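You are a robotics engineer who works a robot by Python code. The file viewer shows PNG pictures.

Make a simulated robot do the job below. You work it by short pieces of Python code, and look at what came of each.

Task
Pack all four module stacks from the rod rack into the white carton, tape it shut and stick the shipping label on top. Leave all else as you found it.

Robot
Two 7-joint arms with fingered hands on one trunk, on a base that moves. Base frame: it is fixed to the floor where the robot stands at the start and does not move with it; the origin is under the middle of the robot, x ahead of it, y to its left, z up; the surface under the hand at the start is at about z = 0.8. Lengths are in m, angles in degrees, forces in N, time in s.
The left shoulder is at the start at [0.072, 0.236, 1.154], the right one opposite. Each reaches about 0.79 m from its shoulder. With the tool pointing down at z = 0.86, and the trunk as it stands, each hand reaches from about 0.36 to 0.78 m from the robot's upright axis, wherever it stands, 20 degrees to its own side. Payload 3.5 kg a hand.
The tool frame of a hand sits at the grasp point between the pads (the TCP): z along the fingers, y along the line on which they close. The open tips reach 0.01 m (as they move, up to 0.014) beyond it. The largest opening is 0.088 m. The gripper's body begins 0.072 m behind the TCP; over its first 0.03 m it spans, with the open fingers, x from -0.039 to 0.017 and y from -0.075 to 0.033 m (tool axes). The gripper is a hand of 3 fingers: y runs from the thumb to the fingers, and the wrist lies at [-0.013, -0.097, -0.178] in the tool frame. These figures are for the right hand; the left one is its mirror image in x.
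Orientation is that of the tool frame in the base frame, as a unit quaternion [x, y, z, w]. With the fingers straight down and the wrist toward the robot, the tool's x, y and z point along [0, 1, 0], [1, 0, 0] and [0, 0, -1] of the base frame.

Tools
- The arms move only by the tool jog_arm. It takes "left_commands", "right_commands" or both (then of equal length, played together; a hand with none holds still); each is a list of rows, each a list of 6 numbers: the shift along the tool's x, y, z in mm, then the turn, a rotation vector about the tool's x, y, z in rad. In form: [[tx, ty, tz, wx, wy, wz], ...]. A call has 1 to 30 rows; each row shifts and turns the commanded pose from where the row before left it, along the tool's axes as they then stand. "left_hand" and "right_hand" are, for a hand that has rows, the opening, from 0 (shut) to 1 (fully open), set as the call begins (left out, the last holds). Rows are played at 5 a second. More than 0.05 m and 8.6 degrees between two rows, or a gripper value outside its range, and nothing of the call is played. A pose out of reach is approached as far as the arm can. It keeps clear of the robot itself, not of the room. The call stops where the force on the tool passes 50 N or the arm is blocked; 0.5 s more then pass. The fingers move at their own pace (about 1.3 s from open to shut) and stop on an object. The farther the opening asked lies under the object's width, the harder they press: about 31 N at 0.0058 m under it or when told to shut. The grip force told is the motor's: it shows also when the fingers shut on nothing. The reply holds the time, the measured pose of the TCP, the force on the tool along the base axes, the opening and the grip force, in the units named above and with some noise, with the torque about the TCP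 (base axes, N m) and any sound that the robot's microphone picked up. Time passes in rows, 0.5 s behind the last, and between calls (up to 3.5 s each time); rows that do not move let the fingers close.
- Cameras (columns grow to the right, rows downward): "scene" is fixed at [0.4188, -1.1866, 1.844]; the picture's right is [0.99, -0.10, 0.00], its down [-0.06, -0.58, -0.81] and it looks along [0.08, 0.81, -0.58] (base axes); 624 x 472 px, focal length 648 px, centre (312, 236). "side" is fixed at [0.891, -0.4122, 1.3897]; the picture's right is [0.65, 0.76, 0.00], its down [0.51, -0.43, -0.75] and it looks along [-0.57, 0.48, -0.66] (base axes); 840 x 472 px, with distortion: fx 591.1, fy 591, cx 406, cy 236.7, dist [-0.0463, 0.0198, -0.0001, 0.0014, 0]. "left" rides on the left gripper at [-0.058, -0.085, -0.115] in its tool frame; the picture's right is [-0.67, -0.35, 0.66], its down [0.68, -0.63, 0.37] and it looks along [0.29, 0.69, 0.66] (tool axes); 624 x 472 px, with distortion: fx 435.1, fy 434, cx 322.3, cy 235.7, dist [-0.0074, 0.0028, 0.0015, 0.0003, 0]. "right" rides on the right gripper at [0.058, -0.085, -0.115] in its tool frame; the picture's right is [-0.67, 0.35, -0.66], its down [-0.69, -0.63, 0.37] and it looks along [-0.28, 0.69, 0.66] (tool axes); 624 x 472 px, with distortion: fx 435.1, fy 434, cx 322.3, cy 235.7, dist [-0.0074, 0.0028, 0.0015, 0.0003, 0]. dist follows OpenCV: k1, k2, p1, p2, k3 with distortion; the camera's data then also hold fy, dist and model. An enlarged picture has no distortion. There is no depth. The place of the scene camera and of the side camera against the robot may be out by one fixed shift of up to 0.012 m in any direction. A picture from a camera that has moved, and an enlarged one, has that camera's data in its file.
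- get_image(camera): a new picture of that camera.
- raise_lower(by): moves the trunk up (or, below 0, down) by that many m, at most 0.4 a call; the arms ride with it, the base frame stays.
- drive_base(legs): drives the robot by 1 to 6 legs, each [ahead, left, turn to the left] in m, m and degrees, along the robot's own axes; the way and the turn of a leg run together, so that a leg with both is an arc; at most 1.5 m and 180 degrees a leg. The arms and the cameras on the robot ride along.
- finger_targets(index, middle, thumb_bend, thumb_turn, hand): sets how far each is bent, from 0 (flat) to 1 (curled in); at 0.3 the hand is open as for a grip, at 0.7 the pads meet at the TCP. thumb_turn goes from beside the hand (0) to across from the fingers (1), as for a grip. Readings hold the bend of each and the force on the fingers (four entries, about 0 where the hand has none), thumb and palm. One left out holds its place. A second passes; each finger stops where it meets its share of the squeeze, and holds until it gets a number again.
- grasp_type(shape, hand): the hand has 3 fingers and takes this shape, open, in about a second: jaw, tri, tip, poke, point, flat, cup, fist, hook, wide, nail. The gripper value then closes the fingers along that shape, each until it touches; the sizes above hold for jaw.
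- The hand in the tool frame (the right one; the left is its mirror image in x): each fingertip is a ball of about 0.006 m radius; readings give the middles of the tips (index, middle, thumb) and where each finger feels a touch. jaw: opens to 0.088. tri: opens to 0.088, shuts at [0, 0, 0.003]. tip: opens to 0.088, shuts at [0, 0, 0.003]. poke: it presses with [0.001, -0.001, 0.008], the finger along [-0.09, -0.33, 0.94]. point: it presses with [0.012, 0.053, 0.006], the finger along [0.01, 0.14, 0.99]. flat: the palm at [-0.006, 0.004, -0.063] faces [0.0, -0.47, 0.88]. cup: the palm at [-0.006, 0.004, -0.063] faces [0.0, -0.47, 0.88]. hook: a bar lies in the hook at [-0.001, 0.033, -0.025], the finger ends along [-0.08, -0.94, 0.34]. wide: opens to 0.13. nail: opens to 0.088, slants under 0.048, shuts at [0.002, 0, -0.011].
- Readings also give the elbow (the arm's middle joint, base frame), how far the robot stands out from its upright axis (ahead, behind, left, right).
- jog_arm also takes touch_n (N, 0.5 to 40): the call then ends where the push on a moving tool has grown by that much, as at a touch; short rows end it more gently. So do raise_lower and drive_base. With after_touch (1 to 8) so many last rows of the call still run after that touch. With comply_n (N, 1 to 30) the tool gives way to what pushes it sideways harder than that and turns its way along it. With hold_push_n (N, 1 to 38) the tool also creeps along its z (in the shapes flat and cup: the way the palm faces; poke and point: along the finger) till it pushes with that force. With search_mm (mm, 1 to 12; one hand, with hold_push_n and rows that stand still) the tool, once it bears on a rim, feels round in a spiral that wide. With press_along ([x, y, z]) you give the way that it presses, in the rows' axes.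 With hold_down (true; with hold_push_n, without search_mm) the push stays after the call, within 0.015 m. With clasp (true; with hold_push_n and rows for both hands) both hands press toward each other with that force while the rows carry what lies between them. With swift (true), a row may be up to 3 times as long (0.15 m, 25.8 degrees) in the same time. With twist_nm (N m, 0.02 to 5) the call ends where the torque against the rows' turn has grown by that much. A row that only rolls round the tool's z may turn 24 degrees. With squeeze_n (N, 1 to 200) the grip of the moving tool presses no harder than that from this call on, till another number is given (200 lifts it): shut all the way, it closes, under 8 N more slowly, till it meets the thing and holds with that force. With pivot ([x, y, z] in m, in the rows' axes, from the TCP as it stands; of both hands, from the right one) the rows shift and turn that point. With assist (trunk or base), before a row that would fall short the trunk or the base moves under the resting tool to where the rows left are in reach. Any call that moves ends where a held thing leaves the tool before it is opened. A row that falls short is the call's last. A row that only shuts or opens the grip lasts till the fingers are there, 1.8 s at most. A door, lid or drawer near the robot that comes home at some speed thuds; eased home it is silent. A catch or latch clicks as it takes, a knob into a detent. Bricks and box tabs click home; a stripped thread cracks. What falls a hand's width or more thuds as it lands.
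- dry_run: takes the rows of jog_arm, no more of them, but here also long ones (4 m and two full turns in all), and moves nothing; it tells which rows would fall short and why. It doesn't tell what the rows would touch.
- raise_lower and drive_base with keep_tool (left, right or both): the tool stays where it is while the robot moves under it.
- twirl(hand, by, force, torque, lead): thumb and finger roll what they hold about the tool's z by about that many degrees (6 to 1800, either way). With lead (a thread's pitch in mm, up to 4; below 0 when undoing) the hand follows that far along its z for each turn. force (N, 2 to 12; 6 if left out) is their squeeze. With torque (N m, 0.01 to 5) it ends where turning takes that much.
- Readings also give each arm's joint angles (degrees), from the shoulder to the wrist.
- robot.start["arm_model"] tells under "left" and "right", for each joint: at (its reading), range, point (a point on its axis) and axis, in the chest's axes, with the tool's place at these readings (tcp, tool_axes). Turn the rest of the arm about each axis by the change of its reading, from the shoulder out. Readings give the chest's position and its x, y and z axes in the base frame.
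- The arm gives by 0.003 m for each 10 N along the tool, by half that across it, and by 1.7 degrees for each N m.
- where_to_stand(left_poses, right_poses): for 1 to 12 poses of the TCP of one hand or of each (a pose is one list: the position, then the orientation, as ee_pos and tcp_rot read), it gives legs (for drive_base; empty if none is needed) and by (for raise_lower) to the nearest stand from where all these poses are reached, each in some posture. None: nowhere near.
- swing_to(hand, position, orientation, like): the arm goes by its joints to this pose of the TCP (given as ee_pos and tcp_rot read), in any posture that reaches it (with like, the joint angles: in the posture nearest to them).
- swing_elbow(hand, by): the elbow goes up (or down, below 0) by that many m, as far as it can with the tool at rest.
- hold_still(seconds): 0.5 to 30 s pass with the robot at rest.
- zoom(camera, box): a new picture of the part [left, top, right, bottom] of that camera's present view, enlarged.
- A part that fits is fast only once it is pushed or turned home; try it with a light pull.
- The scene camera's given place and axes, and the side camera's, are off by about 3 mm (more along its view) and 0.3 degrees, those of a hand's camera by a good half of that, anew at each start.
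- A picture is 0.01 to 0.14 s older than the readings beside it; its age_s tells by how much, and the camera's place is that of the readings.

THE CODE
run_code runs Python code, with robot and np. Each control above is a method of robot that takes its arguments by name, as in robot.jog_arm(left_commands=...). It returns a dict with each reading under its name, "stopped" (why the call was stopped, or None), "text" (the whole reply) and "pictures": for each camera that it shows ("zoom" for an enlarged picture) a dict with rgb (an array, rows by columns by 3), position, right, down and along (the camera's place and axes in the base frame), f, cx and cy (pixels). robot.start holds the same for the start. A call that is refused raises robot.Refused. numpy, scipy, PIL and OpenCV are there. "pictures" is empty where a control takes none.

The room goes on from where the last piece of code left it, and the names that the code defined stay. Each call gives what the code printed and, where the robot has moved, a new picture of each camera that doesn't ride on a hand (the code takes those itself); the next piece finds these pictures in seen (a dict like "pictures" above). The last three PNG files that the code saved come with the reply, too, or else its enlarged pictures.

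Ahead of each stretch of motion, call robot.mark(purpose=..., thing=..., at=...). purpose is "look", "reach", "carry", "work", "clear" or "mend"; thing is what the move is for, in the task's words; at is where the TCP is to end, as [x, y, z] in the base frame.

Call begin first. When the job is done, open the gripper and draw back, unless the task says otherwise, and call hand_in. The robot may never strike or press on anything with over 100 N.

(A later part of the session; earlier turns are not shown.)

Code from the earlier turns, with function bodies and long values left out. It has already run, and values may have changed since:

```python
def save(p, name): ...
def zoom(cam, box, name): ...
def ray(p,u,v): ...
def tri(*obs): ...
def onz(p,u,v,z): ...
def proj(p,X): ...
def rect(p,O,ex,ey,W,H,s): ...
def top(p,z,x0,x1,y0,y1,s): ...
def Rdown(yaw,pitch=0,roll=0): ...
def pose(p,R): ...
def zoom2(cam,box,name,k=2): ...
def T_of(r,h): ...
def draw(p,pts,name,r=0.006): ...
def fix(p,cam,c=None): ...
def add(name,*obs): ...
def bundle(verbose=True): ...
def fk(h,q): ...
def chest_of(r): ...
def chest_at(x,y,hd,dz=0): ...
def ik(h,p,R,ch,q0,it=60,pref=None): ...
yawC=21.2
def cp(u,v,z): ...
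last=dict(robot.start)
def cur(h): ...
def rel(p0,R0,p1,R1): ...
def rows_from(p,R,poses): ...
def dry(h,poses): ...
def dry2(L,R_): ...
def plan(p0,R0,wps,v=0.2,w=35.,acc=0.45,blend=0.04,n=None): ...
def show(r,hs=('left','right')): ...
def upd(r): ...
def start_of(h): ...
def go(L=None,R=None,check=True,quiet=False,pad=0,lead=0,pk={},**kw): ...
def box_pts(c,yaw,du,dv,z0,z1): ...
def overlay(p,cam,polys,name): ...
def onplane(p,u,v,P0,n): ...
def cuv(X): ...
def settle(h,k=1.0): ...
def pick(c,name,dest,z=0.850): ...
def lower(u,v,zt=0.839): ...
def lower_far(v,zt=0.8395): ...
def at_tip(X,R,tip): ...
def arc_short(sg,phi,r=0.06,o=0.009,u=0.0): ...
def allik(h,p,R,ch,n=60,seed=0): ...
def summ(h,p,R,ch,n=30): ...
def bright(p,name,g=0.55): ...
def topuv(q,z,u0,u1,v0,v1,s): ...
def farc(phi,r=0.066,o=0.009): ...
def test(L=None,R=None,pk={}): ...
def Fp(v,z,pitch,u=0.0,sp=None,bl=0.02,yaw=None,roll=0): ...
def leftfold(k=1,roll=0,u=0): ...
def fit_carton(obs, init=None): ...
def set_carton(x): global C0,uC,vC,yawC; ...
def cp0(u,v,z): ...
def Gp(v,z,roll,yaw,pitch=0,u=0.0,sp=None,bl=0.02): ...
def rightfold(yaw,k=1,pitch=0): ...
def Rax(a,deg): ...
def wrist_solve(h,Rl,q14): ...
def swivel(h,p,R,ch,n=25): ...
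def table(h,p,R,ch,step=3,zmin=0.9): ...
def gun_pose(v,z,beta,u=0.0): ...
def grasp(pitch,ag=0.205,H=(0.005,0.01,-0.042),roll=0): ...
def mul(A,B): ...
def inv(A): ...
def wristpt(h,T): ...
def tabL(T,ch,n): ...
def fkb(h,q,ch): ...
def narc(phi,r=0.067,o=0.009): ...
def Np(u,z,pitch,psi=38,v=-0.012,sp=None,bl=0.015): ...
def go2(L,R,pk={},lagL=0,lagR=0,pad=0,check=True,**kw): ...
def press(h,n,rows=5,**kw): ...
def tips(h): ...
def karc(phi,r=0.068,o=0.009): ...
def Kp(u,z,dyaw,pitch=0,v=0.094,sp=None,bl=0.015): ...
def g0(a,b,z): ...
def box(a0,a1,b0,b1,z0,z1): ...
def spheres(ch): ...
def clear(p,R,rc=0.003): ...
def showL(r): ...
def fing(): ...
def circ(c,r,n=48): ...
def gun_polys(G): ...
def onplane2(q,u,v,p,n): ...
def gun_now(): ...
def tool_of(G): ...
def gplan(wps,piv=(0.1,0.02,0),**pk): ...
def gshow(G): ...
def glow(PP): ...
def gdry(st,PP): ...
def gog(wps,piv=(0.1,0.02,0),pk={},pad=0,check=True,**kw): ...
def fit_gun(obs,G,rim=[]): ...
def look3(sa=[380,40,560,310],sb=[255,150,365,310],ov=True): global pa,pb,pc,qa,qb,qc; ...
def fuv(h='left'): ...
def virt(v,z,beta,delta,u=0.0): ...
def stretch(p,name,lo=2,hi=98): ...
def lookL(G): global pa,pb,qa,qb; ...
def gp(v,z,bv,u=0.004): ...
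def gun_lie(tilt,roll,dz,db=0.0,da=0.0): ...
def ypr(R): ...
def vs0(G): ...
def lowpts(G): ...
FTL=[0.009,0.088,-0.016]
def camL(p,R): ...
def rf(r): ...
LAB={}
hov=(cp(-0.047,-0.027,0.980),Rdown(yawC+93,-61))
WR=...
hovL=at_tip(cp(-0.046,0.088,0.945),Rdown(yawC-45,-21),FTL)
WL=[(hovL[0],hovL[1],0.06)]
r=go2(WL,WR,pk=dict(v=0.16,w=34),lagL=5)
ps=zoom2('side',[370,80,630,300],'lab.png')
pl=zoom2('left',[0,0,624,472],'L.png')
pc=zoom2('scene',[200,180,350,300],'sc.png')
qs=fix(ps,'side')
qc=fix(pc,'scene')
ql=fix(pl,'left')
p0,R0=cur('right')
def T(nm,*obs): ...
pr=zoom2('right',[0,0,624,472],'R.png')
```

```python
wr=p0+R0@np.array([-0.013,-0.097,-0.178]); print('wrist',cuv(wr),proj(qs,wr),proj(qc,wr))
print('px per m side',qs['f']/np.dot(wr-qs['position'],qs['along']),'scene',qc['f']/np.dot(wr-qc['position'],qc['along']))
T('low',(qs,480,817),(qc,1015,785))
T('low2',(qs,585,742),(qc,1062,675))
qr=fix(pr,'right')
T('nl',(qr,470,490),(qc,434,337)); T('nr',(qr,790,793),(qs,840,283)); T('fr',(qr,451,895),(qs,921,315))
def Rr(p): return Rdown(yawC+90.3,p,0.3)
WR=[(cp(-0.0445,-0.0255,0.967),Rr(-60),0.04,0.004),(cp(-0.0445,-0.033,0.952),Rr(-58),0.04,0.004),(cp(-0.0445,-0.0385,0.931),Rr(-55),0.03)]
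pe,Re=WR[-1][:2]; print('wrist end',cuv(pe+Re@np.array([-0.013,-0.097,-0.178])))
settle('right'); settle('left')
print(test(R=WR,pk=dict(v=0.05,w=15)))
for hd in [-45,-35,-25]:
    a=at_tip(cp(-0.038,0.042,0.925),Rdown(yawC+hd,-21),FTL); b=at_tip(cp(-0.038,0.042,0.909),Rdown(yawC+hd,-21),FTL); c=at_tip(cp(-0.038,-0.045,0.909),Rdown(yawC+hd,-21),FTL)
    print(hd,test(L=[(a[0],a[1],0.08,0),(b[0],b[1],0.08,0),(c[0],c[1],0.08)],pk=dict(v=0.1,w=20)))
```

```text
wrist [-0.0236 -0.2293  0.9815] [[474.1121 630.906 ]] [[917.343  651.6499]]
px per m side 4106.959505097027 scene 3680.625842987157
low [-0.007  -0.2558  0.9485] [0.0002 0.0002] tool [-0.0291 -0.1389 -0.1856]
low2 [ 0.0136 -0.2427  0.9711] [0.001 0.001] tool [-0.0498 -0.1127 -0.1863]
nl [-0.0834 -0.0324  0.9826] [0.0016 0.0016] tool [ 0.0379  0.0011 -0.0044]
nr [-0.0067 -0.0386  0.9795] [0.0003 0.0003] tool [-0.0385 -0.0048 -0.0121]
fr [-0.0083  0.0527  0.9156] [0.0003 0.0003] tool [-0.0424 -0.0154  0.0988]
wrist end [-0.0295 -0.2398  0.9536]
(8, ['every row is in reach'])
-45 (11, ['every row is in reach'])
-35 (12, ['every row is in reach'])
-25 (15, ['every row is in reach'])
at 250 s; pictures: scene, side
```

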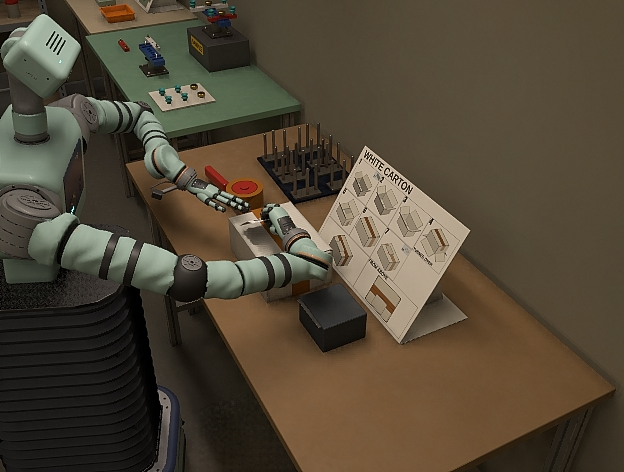

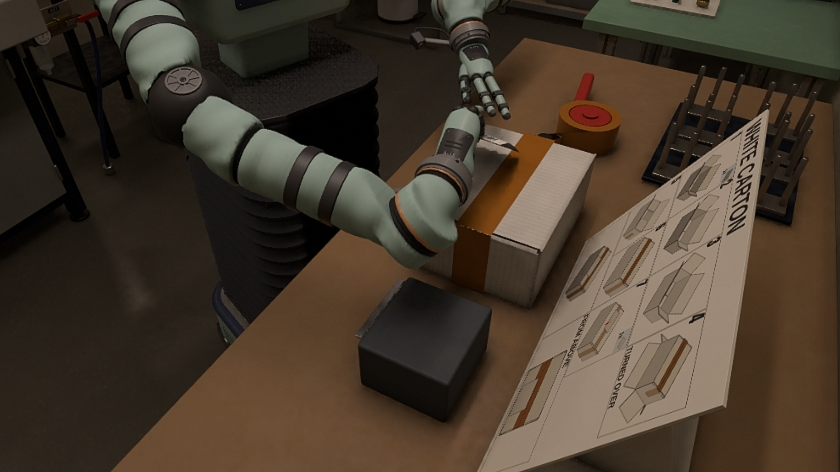

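```python
RL=Rdown(yawC-45,-26)
a=at_tip(cp(-0.036,0.043,0.926),RL,FTL)
mid=at_tip(cp(-0.039,0.058,0.944),Rdown(yawC-45,-24),FTL)
WL=[(mid[0],mid[1],0.04,0.01),(a[0],a[1],0.04)]
r=go2(WL,WR,pk=dict(v=0.05,w=15),lagL=2)
rf(last); print(cuv(cur('right')[0]),ypr(cur('right')[1]),tips('left'))
ps=zoom2('side',[410,90,580,230],'lab.png')
pl=zoom2('left',[100,0,500,300],'L.png')
pc=zoom2('scene',[215,190,315,270],'sc.png')
```

```text
t 252.8 stopped: None
left [0.3625, 0.1763, 0.8733] [0.819, 0.527, 0.123, 0.191] F [-0.7, -0.1, 0.2] M [0.0, 0.01, 0.0] w 0.0 g 0.1 q [31.6, 53.8, -52.9, 135.2, 15.5, -69.4, 82.4] el [0.1184, 0.5254, 0.9806]
right [0.4521, 0.072, 0.9307] [-0.15, 0.876, 0.449, -0.089] F [1.7, 0.3, 0.6] M [0.0, 0.0, 0.02] w 0.0 g 10.5 q [71.1, 27.7, -67.5, 43.2, -41.3, 98.8, 44.0] el [0.2747, -0.2182, 1.0457]
  | ["left joints allow a turn about the tool's z of: [210.0, -80.0]", "right joints allow a turn about the tool's z of: [130.0, -10.0]"]
right_gripper_width 0.0
right_grasp_force 10.5
right_bend [0.72, 0.72, 0.7, 1.0]
right_finger forces [4.1, 6.4, 0.1, 0.0, 10.0, 0.0]
right_fingertips [[0.0051, 0.0032, 0.0009], [-0.0057, 0.0021, 0.0013], [-0.0011, -0.0056, 0.0019]]
right_touch [[0.0049, -0.0002, 0.0009], [-0.005, -0.0003, 0.0021], [-0.0018, -0.0022, 0.0025]]
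right_mean force [1.26, -1.14, 3.45]
heard None
[-0.0449 -0.0394  0.9307] [108.4 -54.5   2.1] [[-0.0545  0.0372  0.9299]
 [-0.0343  0.0449  0.9274]
 [-0.0985  0.0475  0.9305]]
at 253 s; pictures: scene, side, lab.png, L.png, sc.png
```

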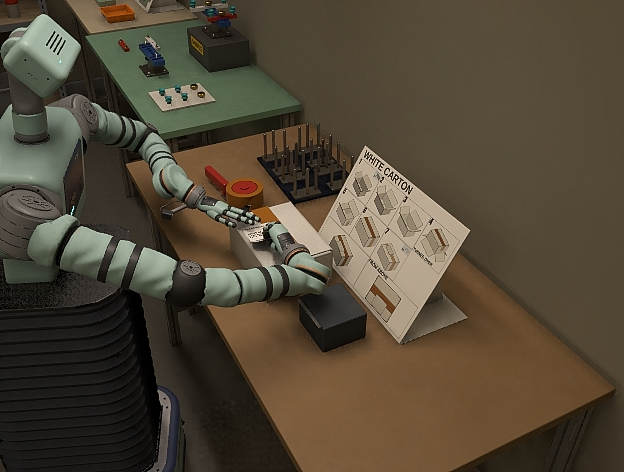

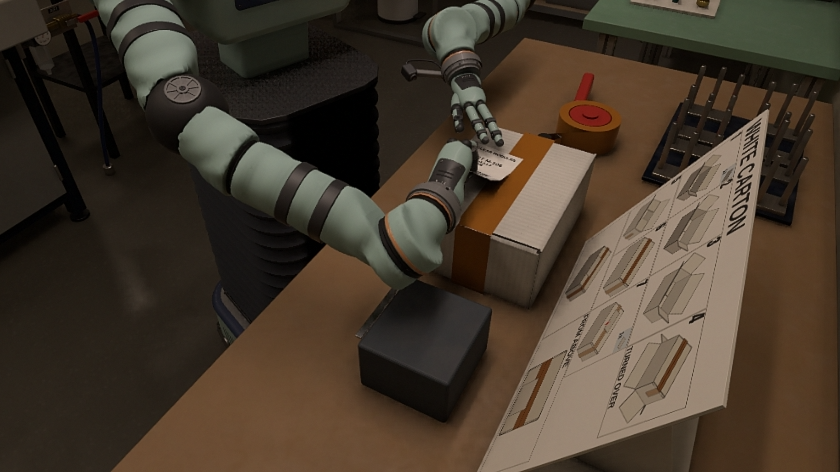

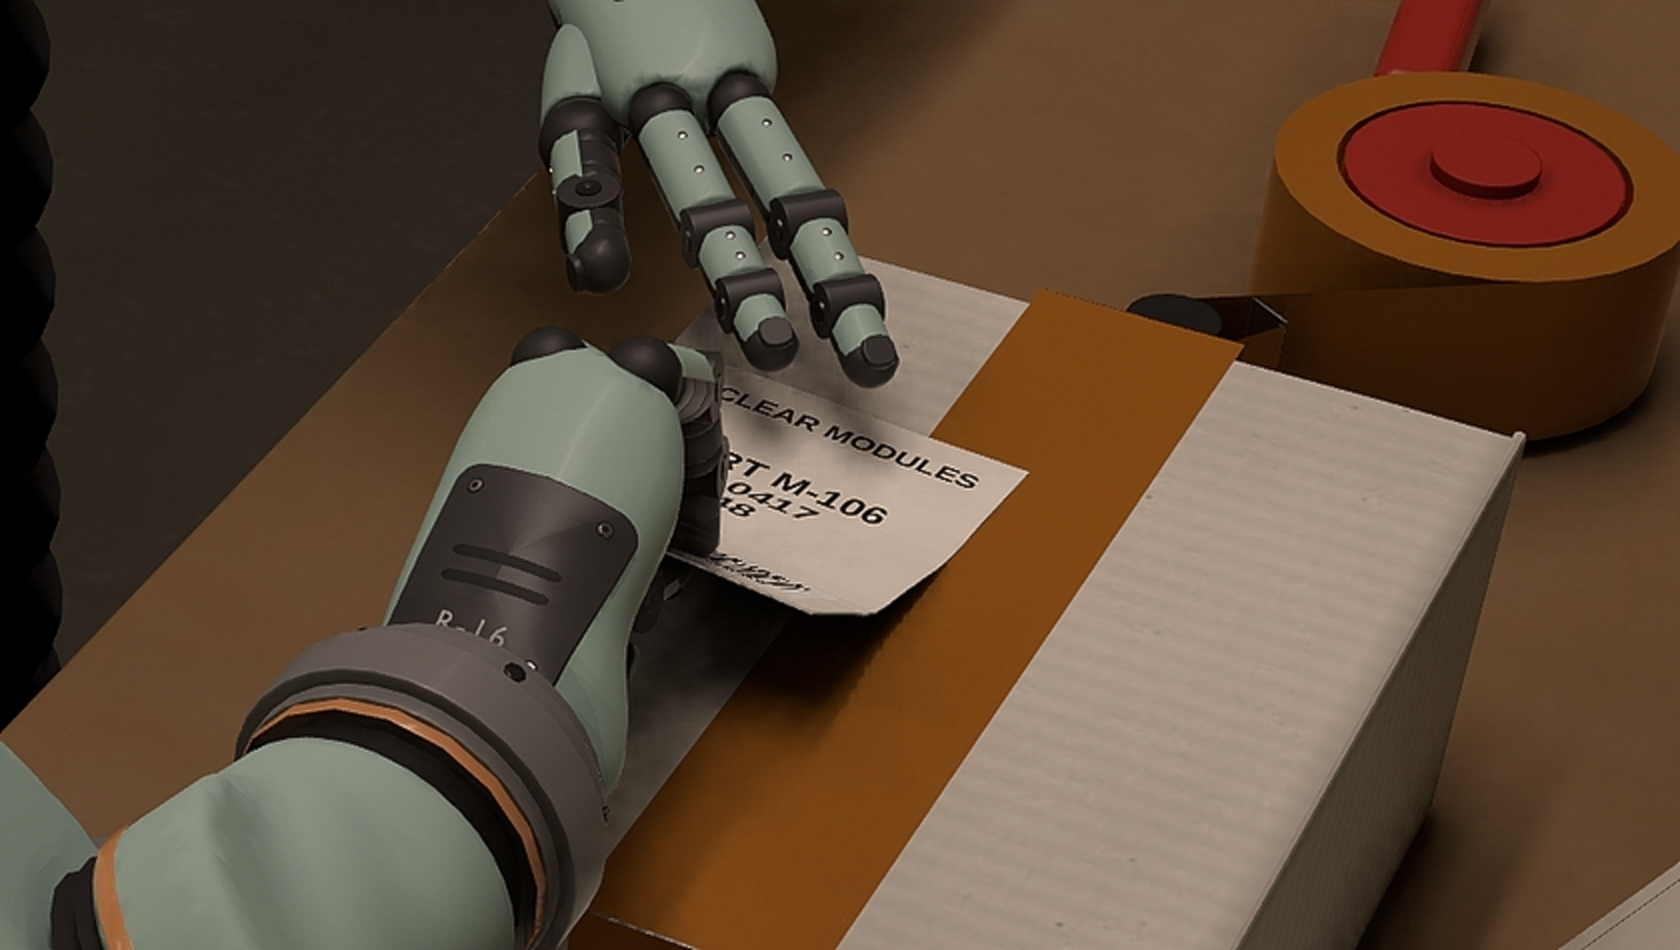

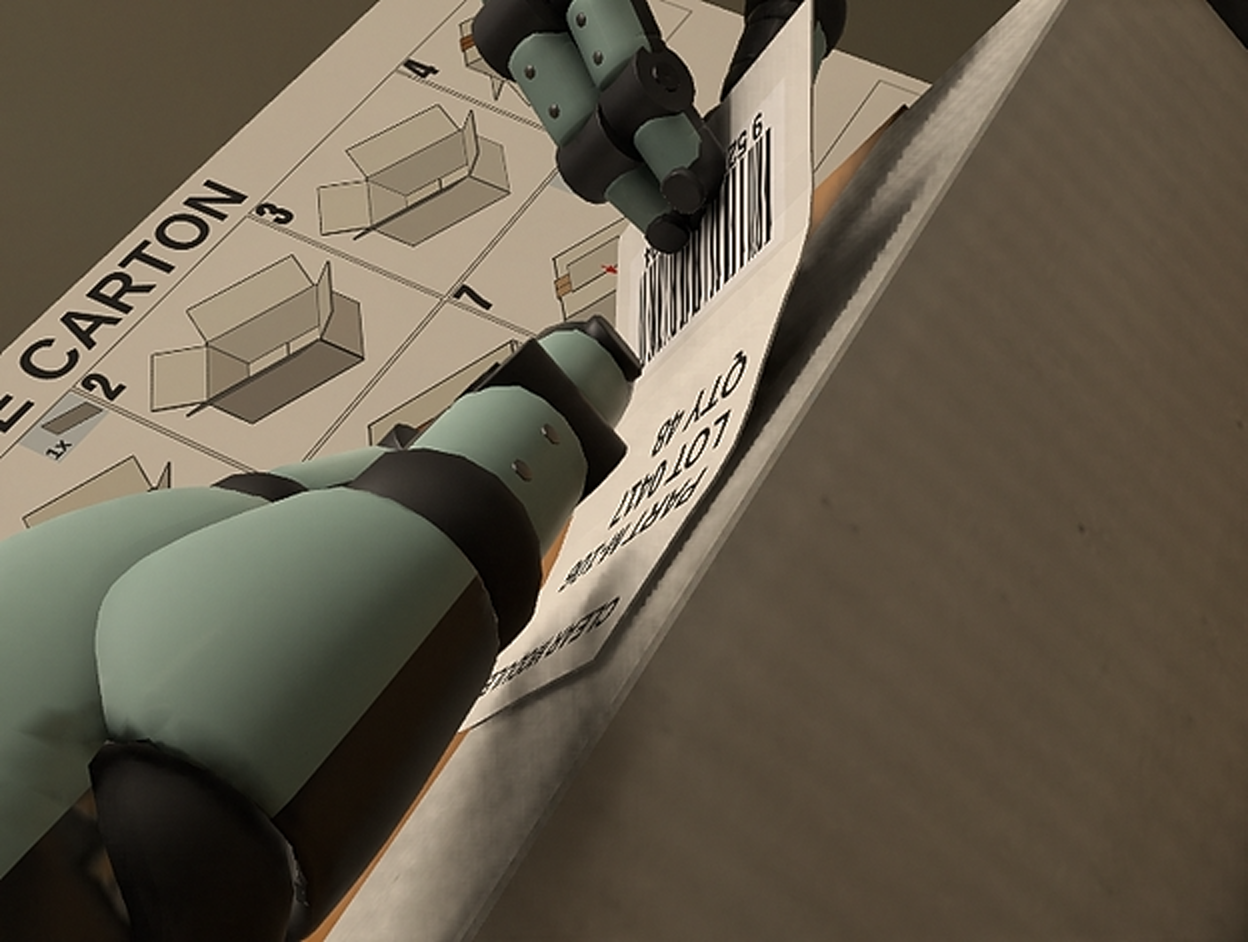

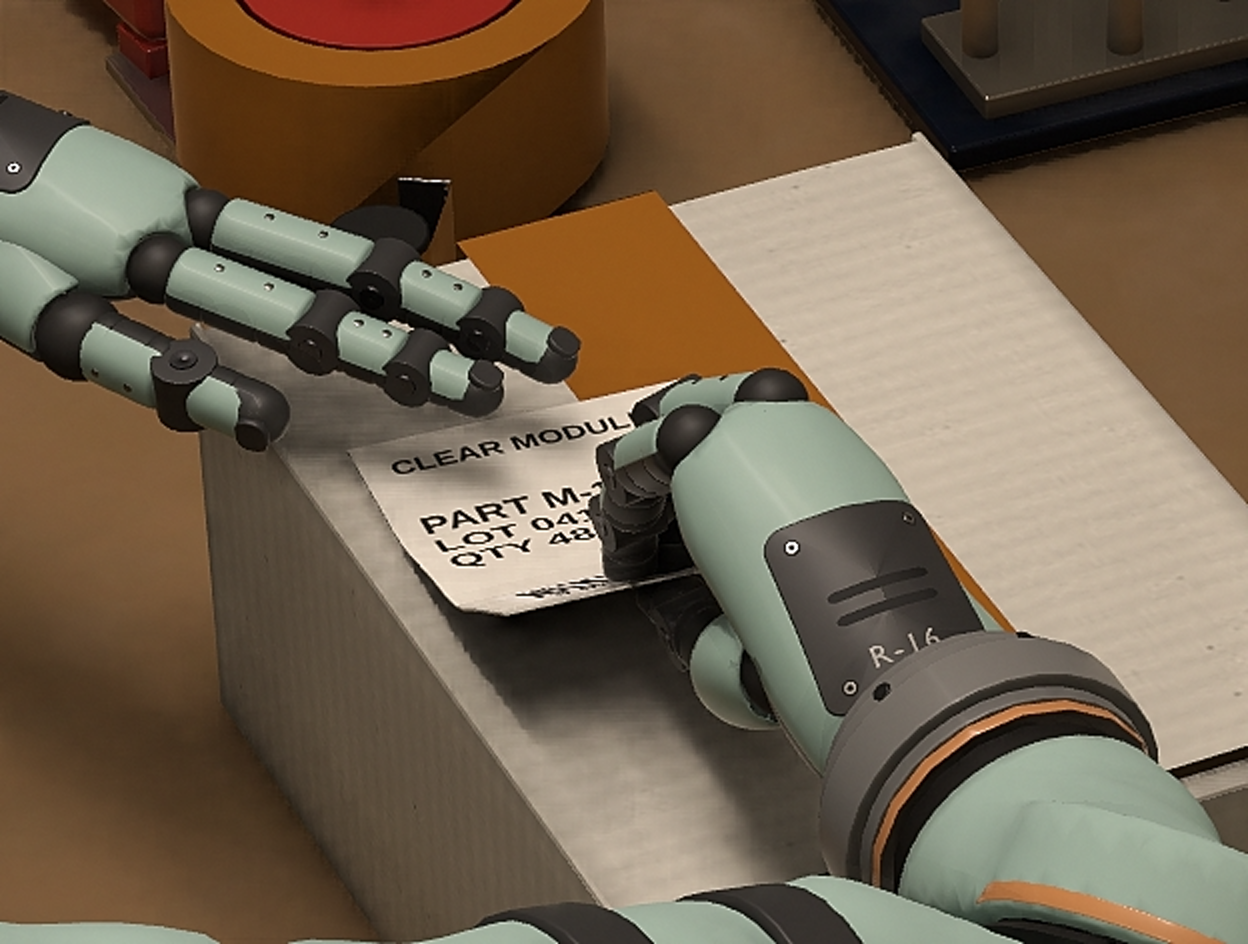

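```python
qs=fix(ps,'side'); qc=fix(pc,'scene'); ql=fix(pl,'left')
p0,R0=cur('right')
FL=T('far-left',(qc,349,452),(ql,596,657))
FR=T('far-right',(qs,1029,472),(ql,466,730))
T('h1-left',(qc,463,608),(ql,808,225))
T('h2-left',(qc,403,545),(ql,742,432))
for px in [(300,488),(400,625),(560,850)]: print('edge',cuv(onz(qc,*px,0.904)))
print('h1r',cuv(onz(qs,873,614,0.915)),'h2r',cuv(onz(qs,951,556,0.907)))
import dis
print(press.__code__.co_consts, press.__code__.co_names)
```

```text
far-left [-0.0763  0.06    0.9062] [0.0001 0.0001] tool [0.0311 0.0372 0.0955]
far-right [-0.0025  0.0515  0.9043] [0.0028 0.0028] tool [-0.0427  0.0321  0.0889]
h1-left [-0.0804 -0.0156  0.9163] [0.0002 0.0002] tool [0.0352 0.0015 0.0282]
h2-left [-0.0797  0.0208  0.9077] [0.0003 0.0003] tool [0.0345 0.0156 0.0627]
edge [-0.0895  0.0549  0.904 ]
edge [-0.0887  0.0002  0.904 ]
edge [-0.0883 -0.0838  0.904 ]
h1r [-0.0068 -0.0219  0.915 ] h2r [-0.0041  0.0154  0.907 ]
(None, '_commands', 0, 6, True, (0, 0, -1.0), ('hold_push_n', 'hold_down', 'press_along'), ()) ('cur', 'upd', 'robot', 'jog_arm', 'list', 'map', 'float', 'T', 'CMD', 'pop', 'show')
at 253 s; pictures: none, as the robot has not moved
```

```python
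from scipy.spatial.transform import Rotation as Rot
robot.mark(purpose='work',thing='shipping label',at=[float(x) for x in at_tip(cp(-0.036,0.041,0.910),RL,FTL)[0]])
settle('right'); settle('left')
p0,R0=cur('right'); pL,RLm=cur('left')
Rz=Rot.from_euler('z',2.6,degrees=True).as_matrix()
WR=[(p0+np.array([0,0,-0.002]),Rz@R0,0.02)]
WL=[(pL+(cp(-0.001,-0.003,0)-cp(0,0,0))+np.array([0,0,-0.012]),RLm,0.025)]
r=go2(WL,WR,pk=dict(v=0.03,w=8))
r=press('left',8,rows=6)
print(last.get('heard'),tips('left'),last['left_finger forces'],last['left_mean force'],last['right_force'])
ps=zoom2('side',[410,90,580,230],'lab.png')
pl=zoom2('left',[100,0,500,300],'L.png')
pc=zoom2('scene',[215,190,315,270],'sc.png')
```

```text
t 253.8 stopped: None
left [0.3635, 0.1722, 0.8605] [0.816, 0.53, 0.127, 0.193] F [0.0, 0.7, 0.6] M [-0.02, -0.01, -0.01] w 0.0 g 0.1 q [30.2, 51.9, -53.7, 133.3, 12.0, -68.5, 82.4] el [0.1117, 0.5212, 0.9722]
right [0.4506, 0.0724, 0.9281] [-0.163, 0.877, 0.44, -0.104] F [-0.3, 1.5, -0.9] M [0.03, 0.0, -0.04] w 0.0 g 10.4 q [72.9, 25.2, -69.2, 37.7, -43.4, 104.4, 41.7] el [0.2814, -0.2053, 1.0479]
  | ["left joints allow a turn about the tool's z of: [200.0, -80.0]", "right joints allow a turn about the tool's z of: [130.0, 0.0]"]
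t 255.5 stopped: None
left [0.363, 0.1721, 0.851] [0.816, 0.528, 0.129, 0.198] F [-0.1, 0.5, 6.3] M [-0.15, -0.33, -0.03] w 0.0 g 0.1 q [28.9, 51.3, -54.2, 131.6, 8.5, -65.7, 82.4] el [0.1072, 0.519, 0.9641]
  | ["left joints allow a turn about the tool's z of: [200.0, -80.0]"]
None [[-0.0562  0.0352  0.9086]
 [-0.0363  0.041   0.9091]
 [-0.1001  0.0441  0.9086]] [2.5, 3.2, 0.0, 0.1, 0.1, 0.1] [-0.08, 0.0, 2.32] [0.2, 1.3, 0.7]
at 255 s; pictures: scene, side, lab.png, L.png, sc.png
```

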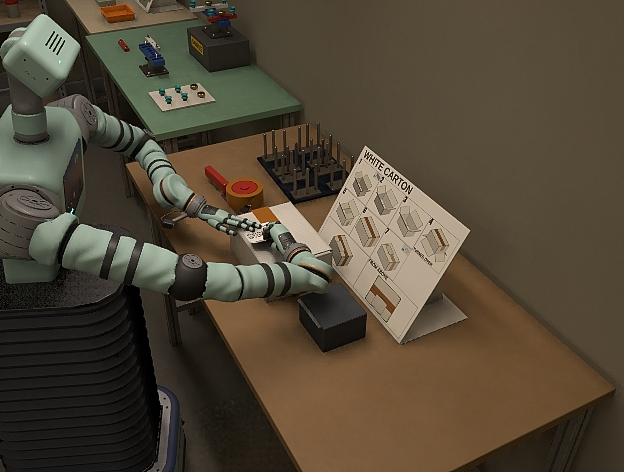

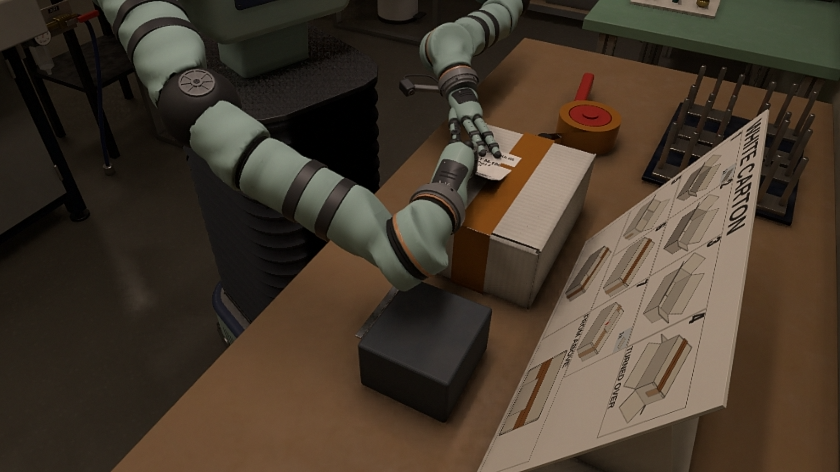

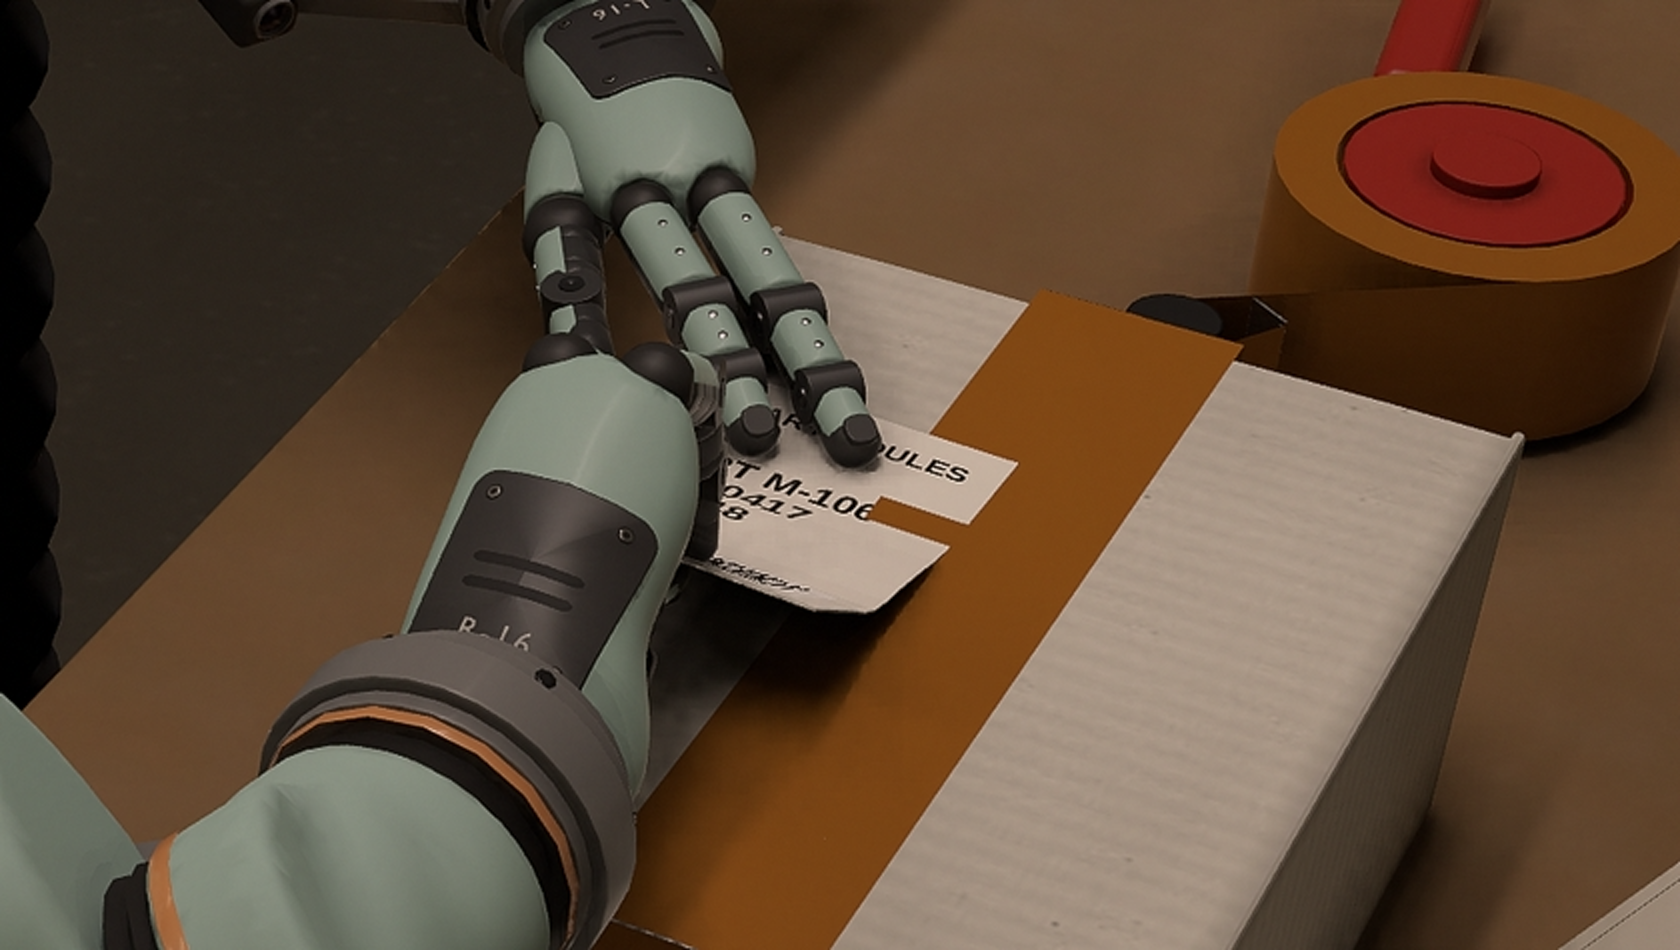

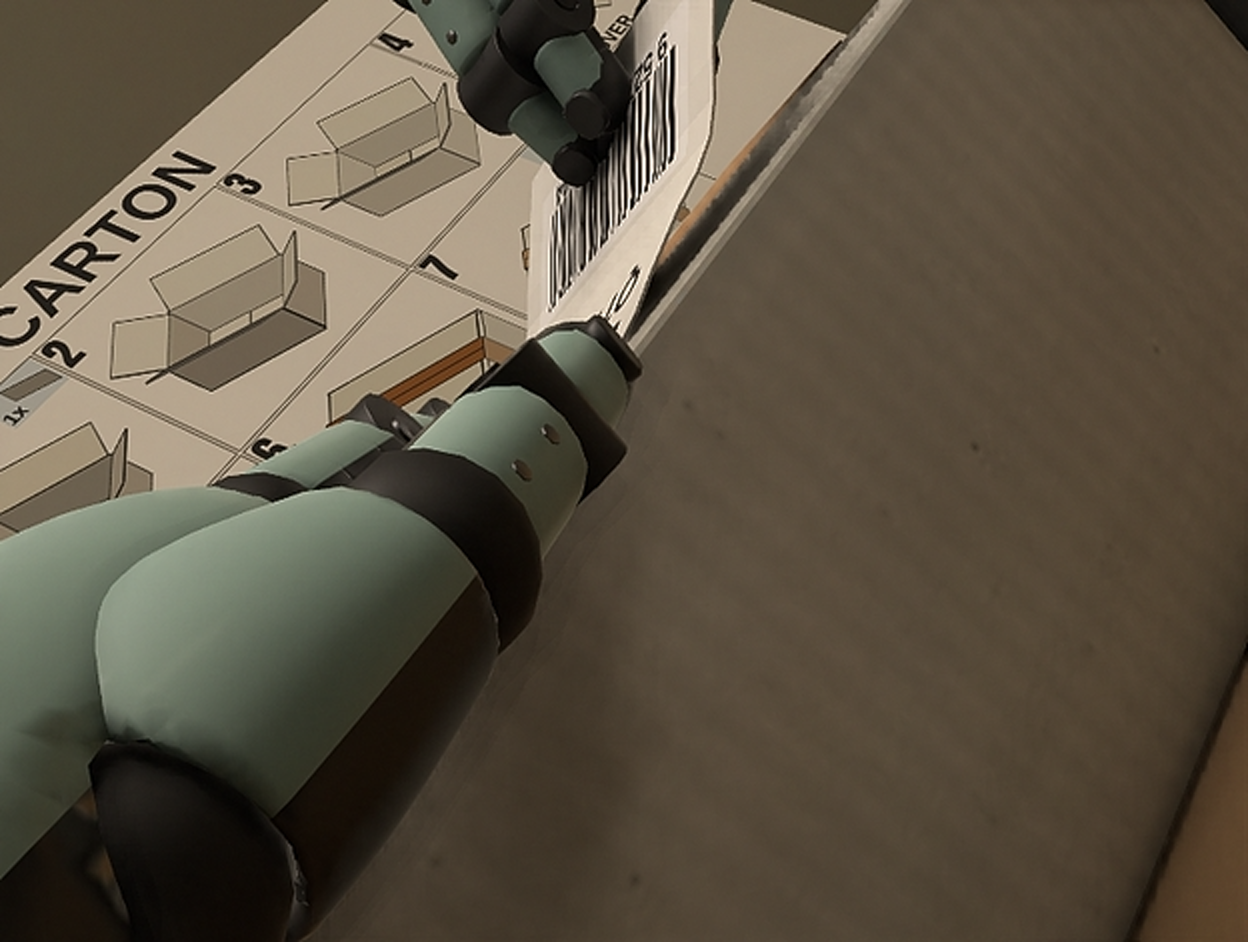

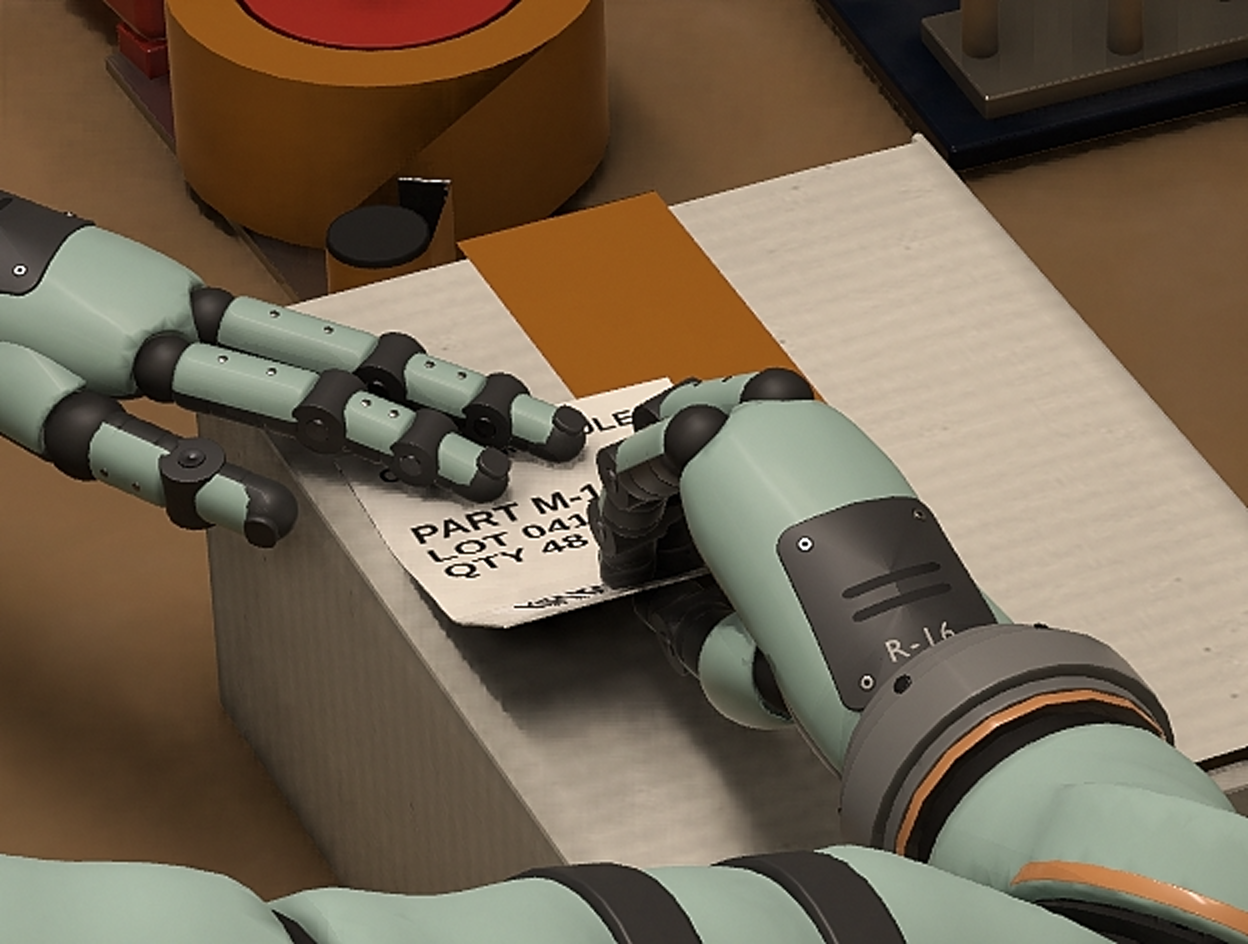

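```python
settle('right')
p0,R0=cur('right'); print(cuv(p0),ypr(R0))
WR=[(cp(-0.046,-0.065,0.9275),Rdown(yawC+87,-54),0.05,0.01),(cp(-0.046,-0.090,0.9255),Rdown(yawC+78,-54),0.06)]
print(test(R=WR,pk=dict(v=0.06,w=20)))
robot.mark(purpose='clear',thing='shipping label',at=[float(x) for x in WR[-1][0]])
r=go(R=WR,pk=dict(v=0.06,w=20),right_hand=0.14,lead=3)
rf(last); print(cuv(cur('right')[0]),tips('right'),last['left_force'],last.get('left_still pressing with'))
ps=zoom2('side',[410,90,580,230],'lab.png')
pr=zoom2('right',[0,200,400,472],'R.png'); bright(pr,'R.png')
pc=zoom2('scene',[215,190,315,270],'sc.png')
```

```text
[-0.0466 -0.0385  0.9283] [109.2 -53.8   3.7]
(6, ['every row is in reach'])
t 259.3 stopped: None
right [0.4682, 0.0236, 0.9266] [-0.06, 0.893, 0.444, -0.04] F [0.6, 0.0, -0.7] M [-0.04, -0.01, 0.0] w 0.0132 g 0.0 q [64.7, 38.4, -63.0, 56.1, -35.8, 83.0, 51.2] el [0.2562, -0.2781, 1.0378]
  | ["right joints allow a turn about the tool's z of: [130.0, -30.0]"]
right_gripper_width 0.0132
right_grasp_force 0.0
right_bend [0.65, 0.64, 0.64, 1.0]
right_finger forces [0.1, 0.0, 0.1, 0.1, 0.0, 0.1]
right_fingertips [[0.0045, 0.0117, 0.0024], [-0.0088, 0.0122, 0.0041], [0.0005, -0.0121, 0.0024]]
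right_touch [[0.0044, -0.0002, 0.0009], [-0.0046, -0.0012, 0.0017], [-0.0013, -0.0012, 0.0016]]
right_mean force [0.29, 0.17, 0.09]
heard None
[-0.0465 -0.0904  0.9266] [[-0.0489 -0.0808  0.9346]
 [-0.0356 -0.0819  0.9337]
 [-0.0483 -0.0955  0.9155]] [1.2, -0.3, 7.8] 8
at 259 s; pictures: scene, side, lab.png, R.png, sc.png
```

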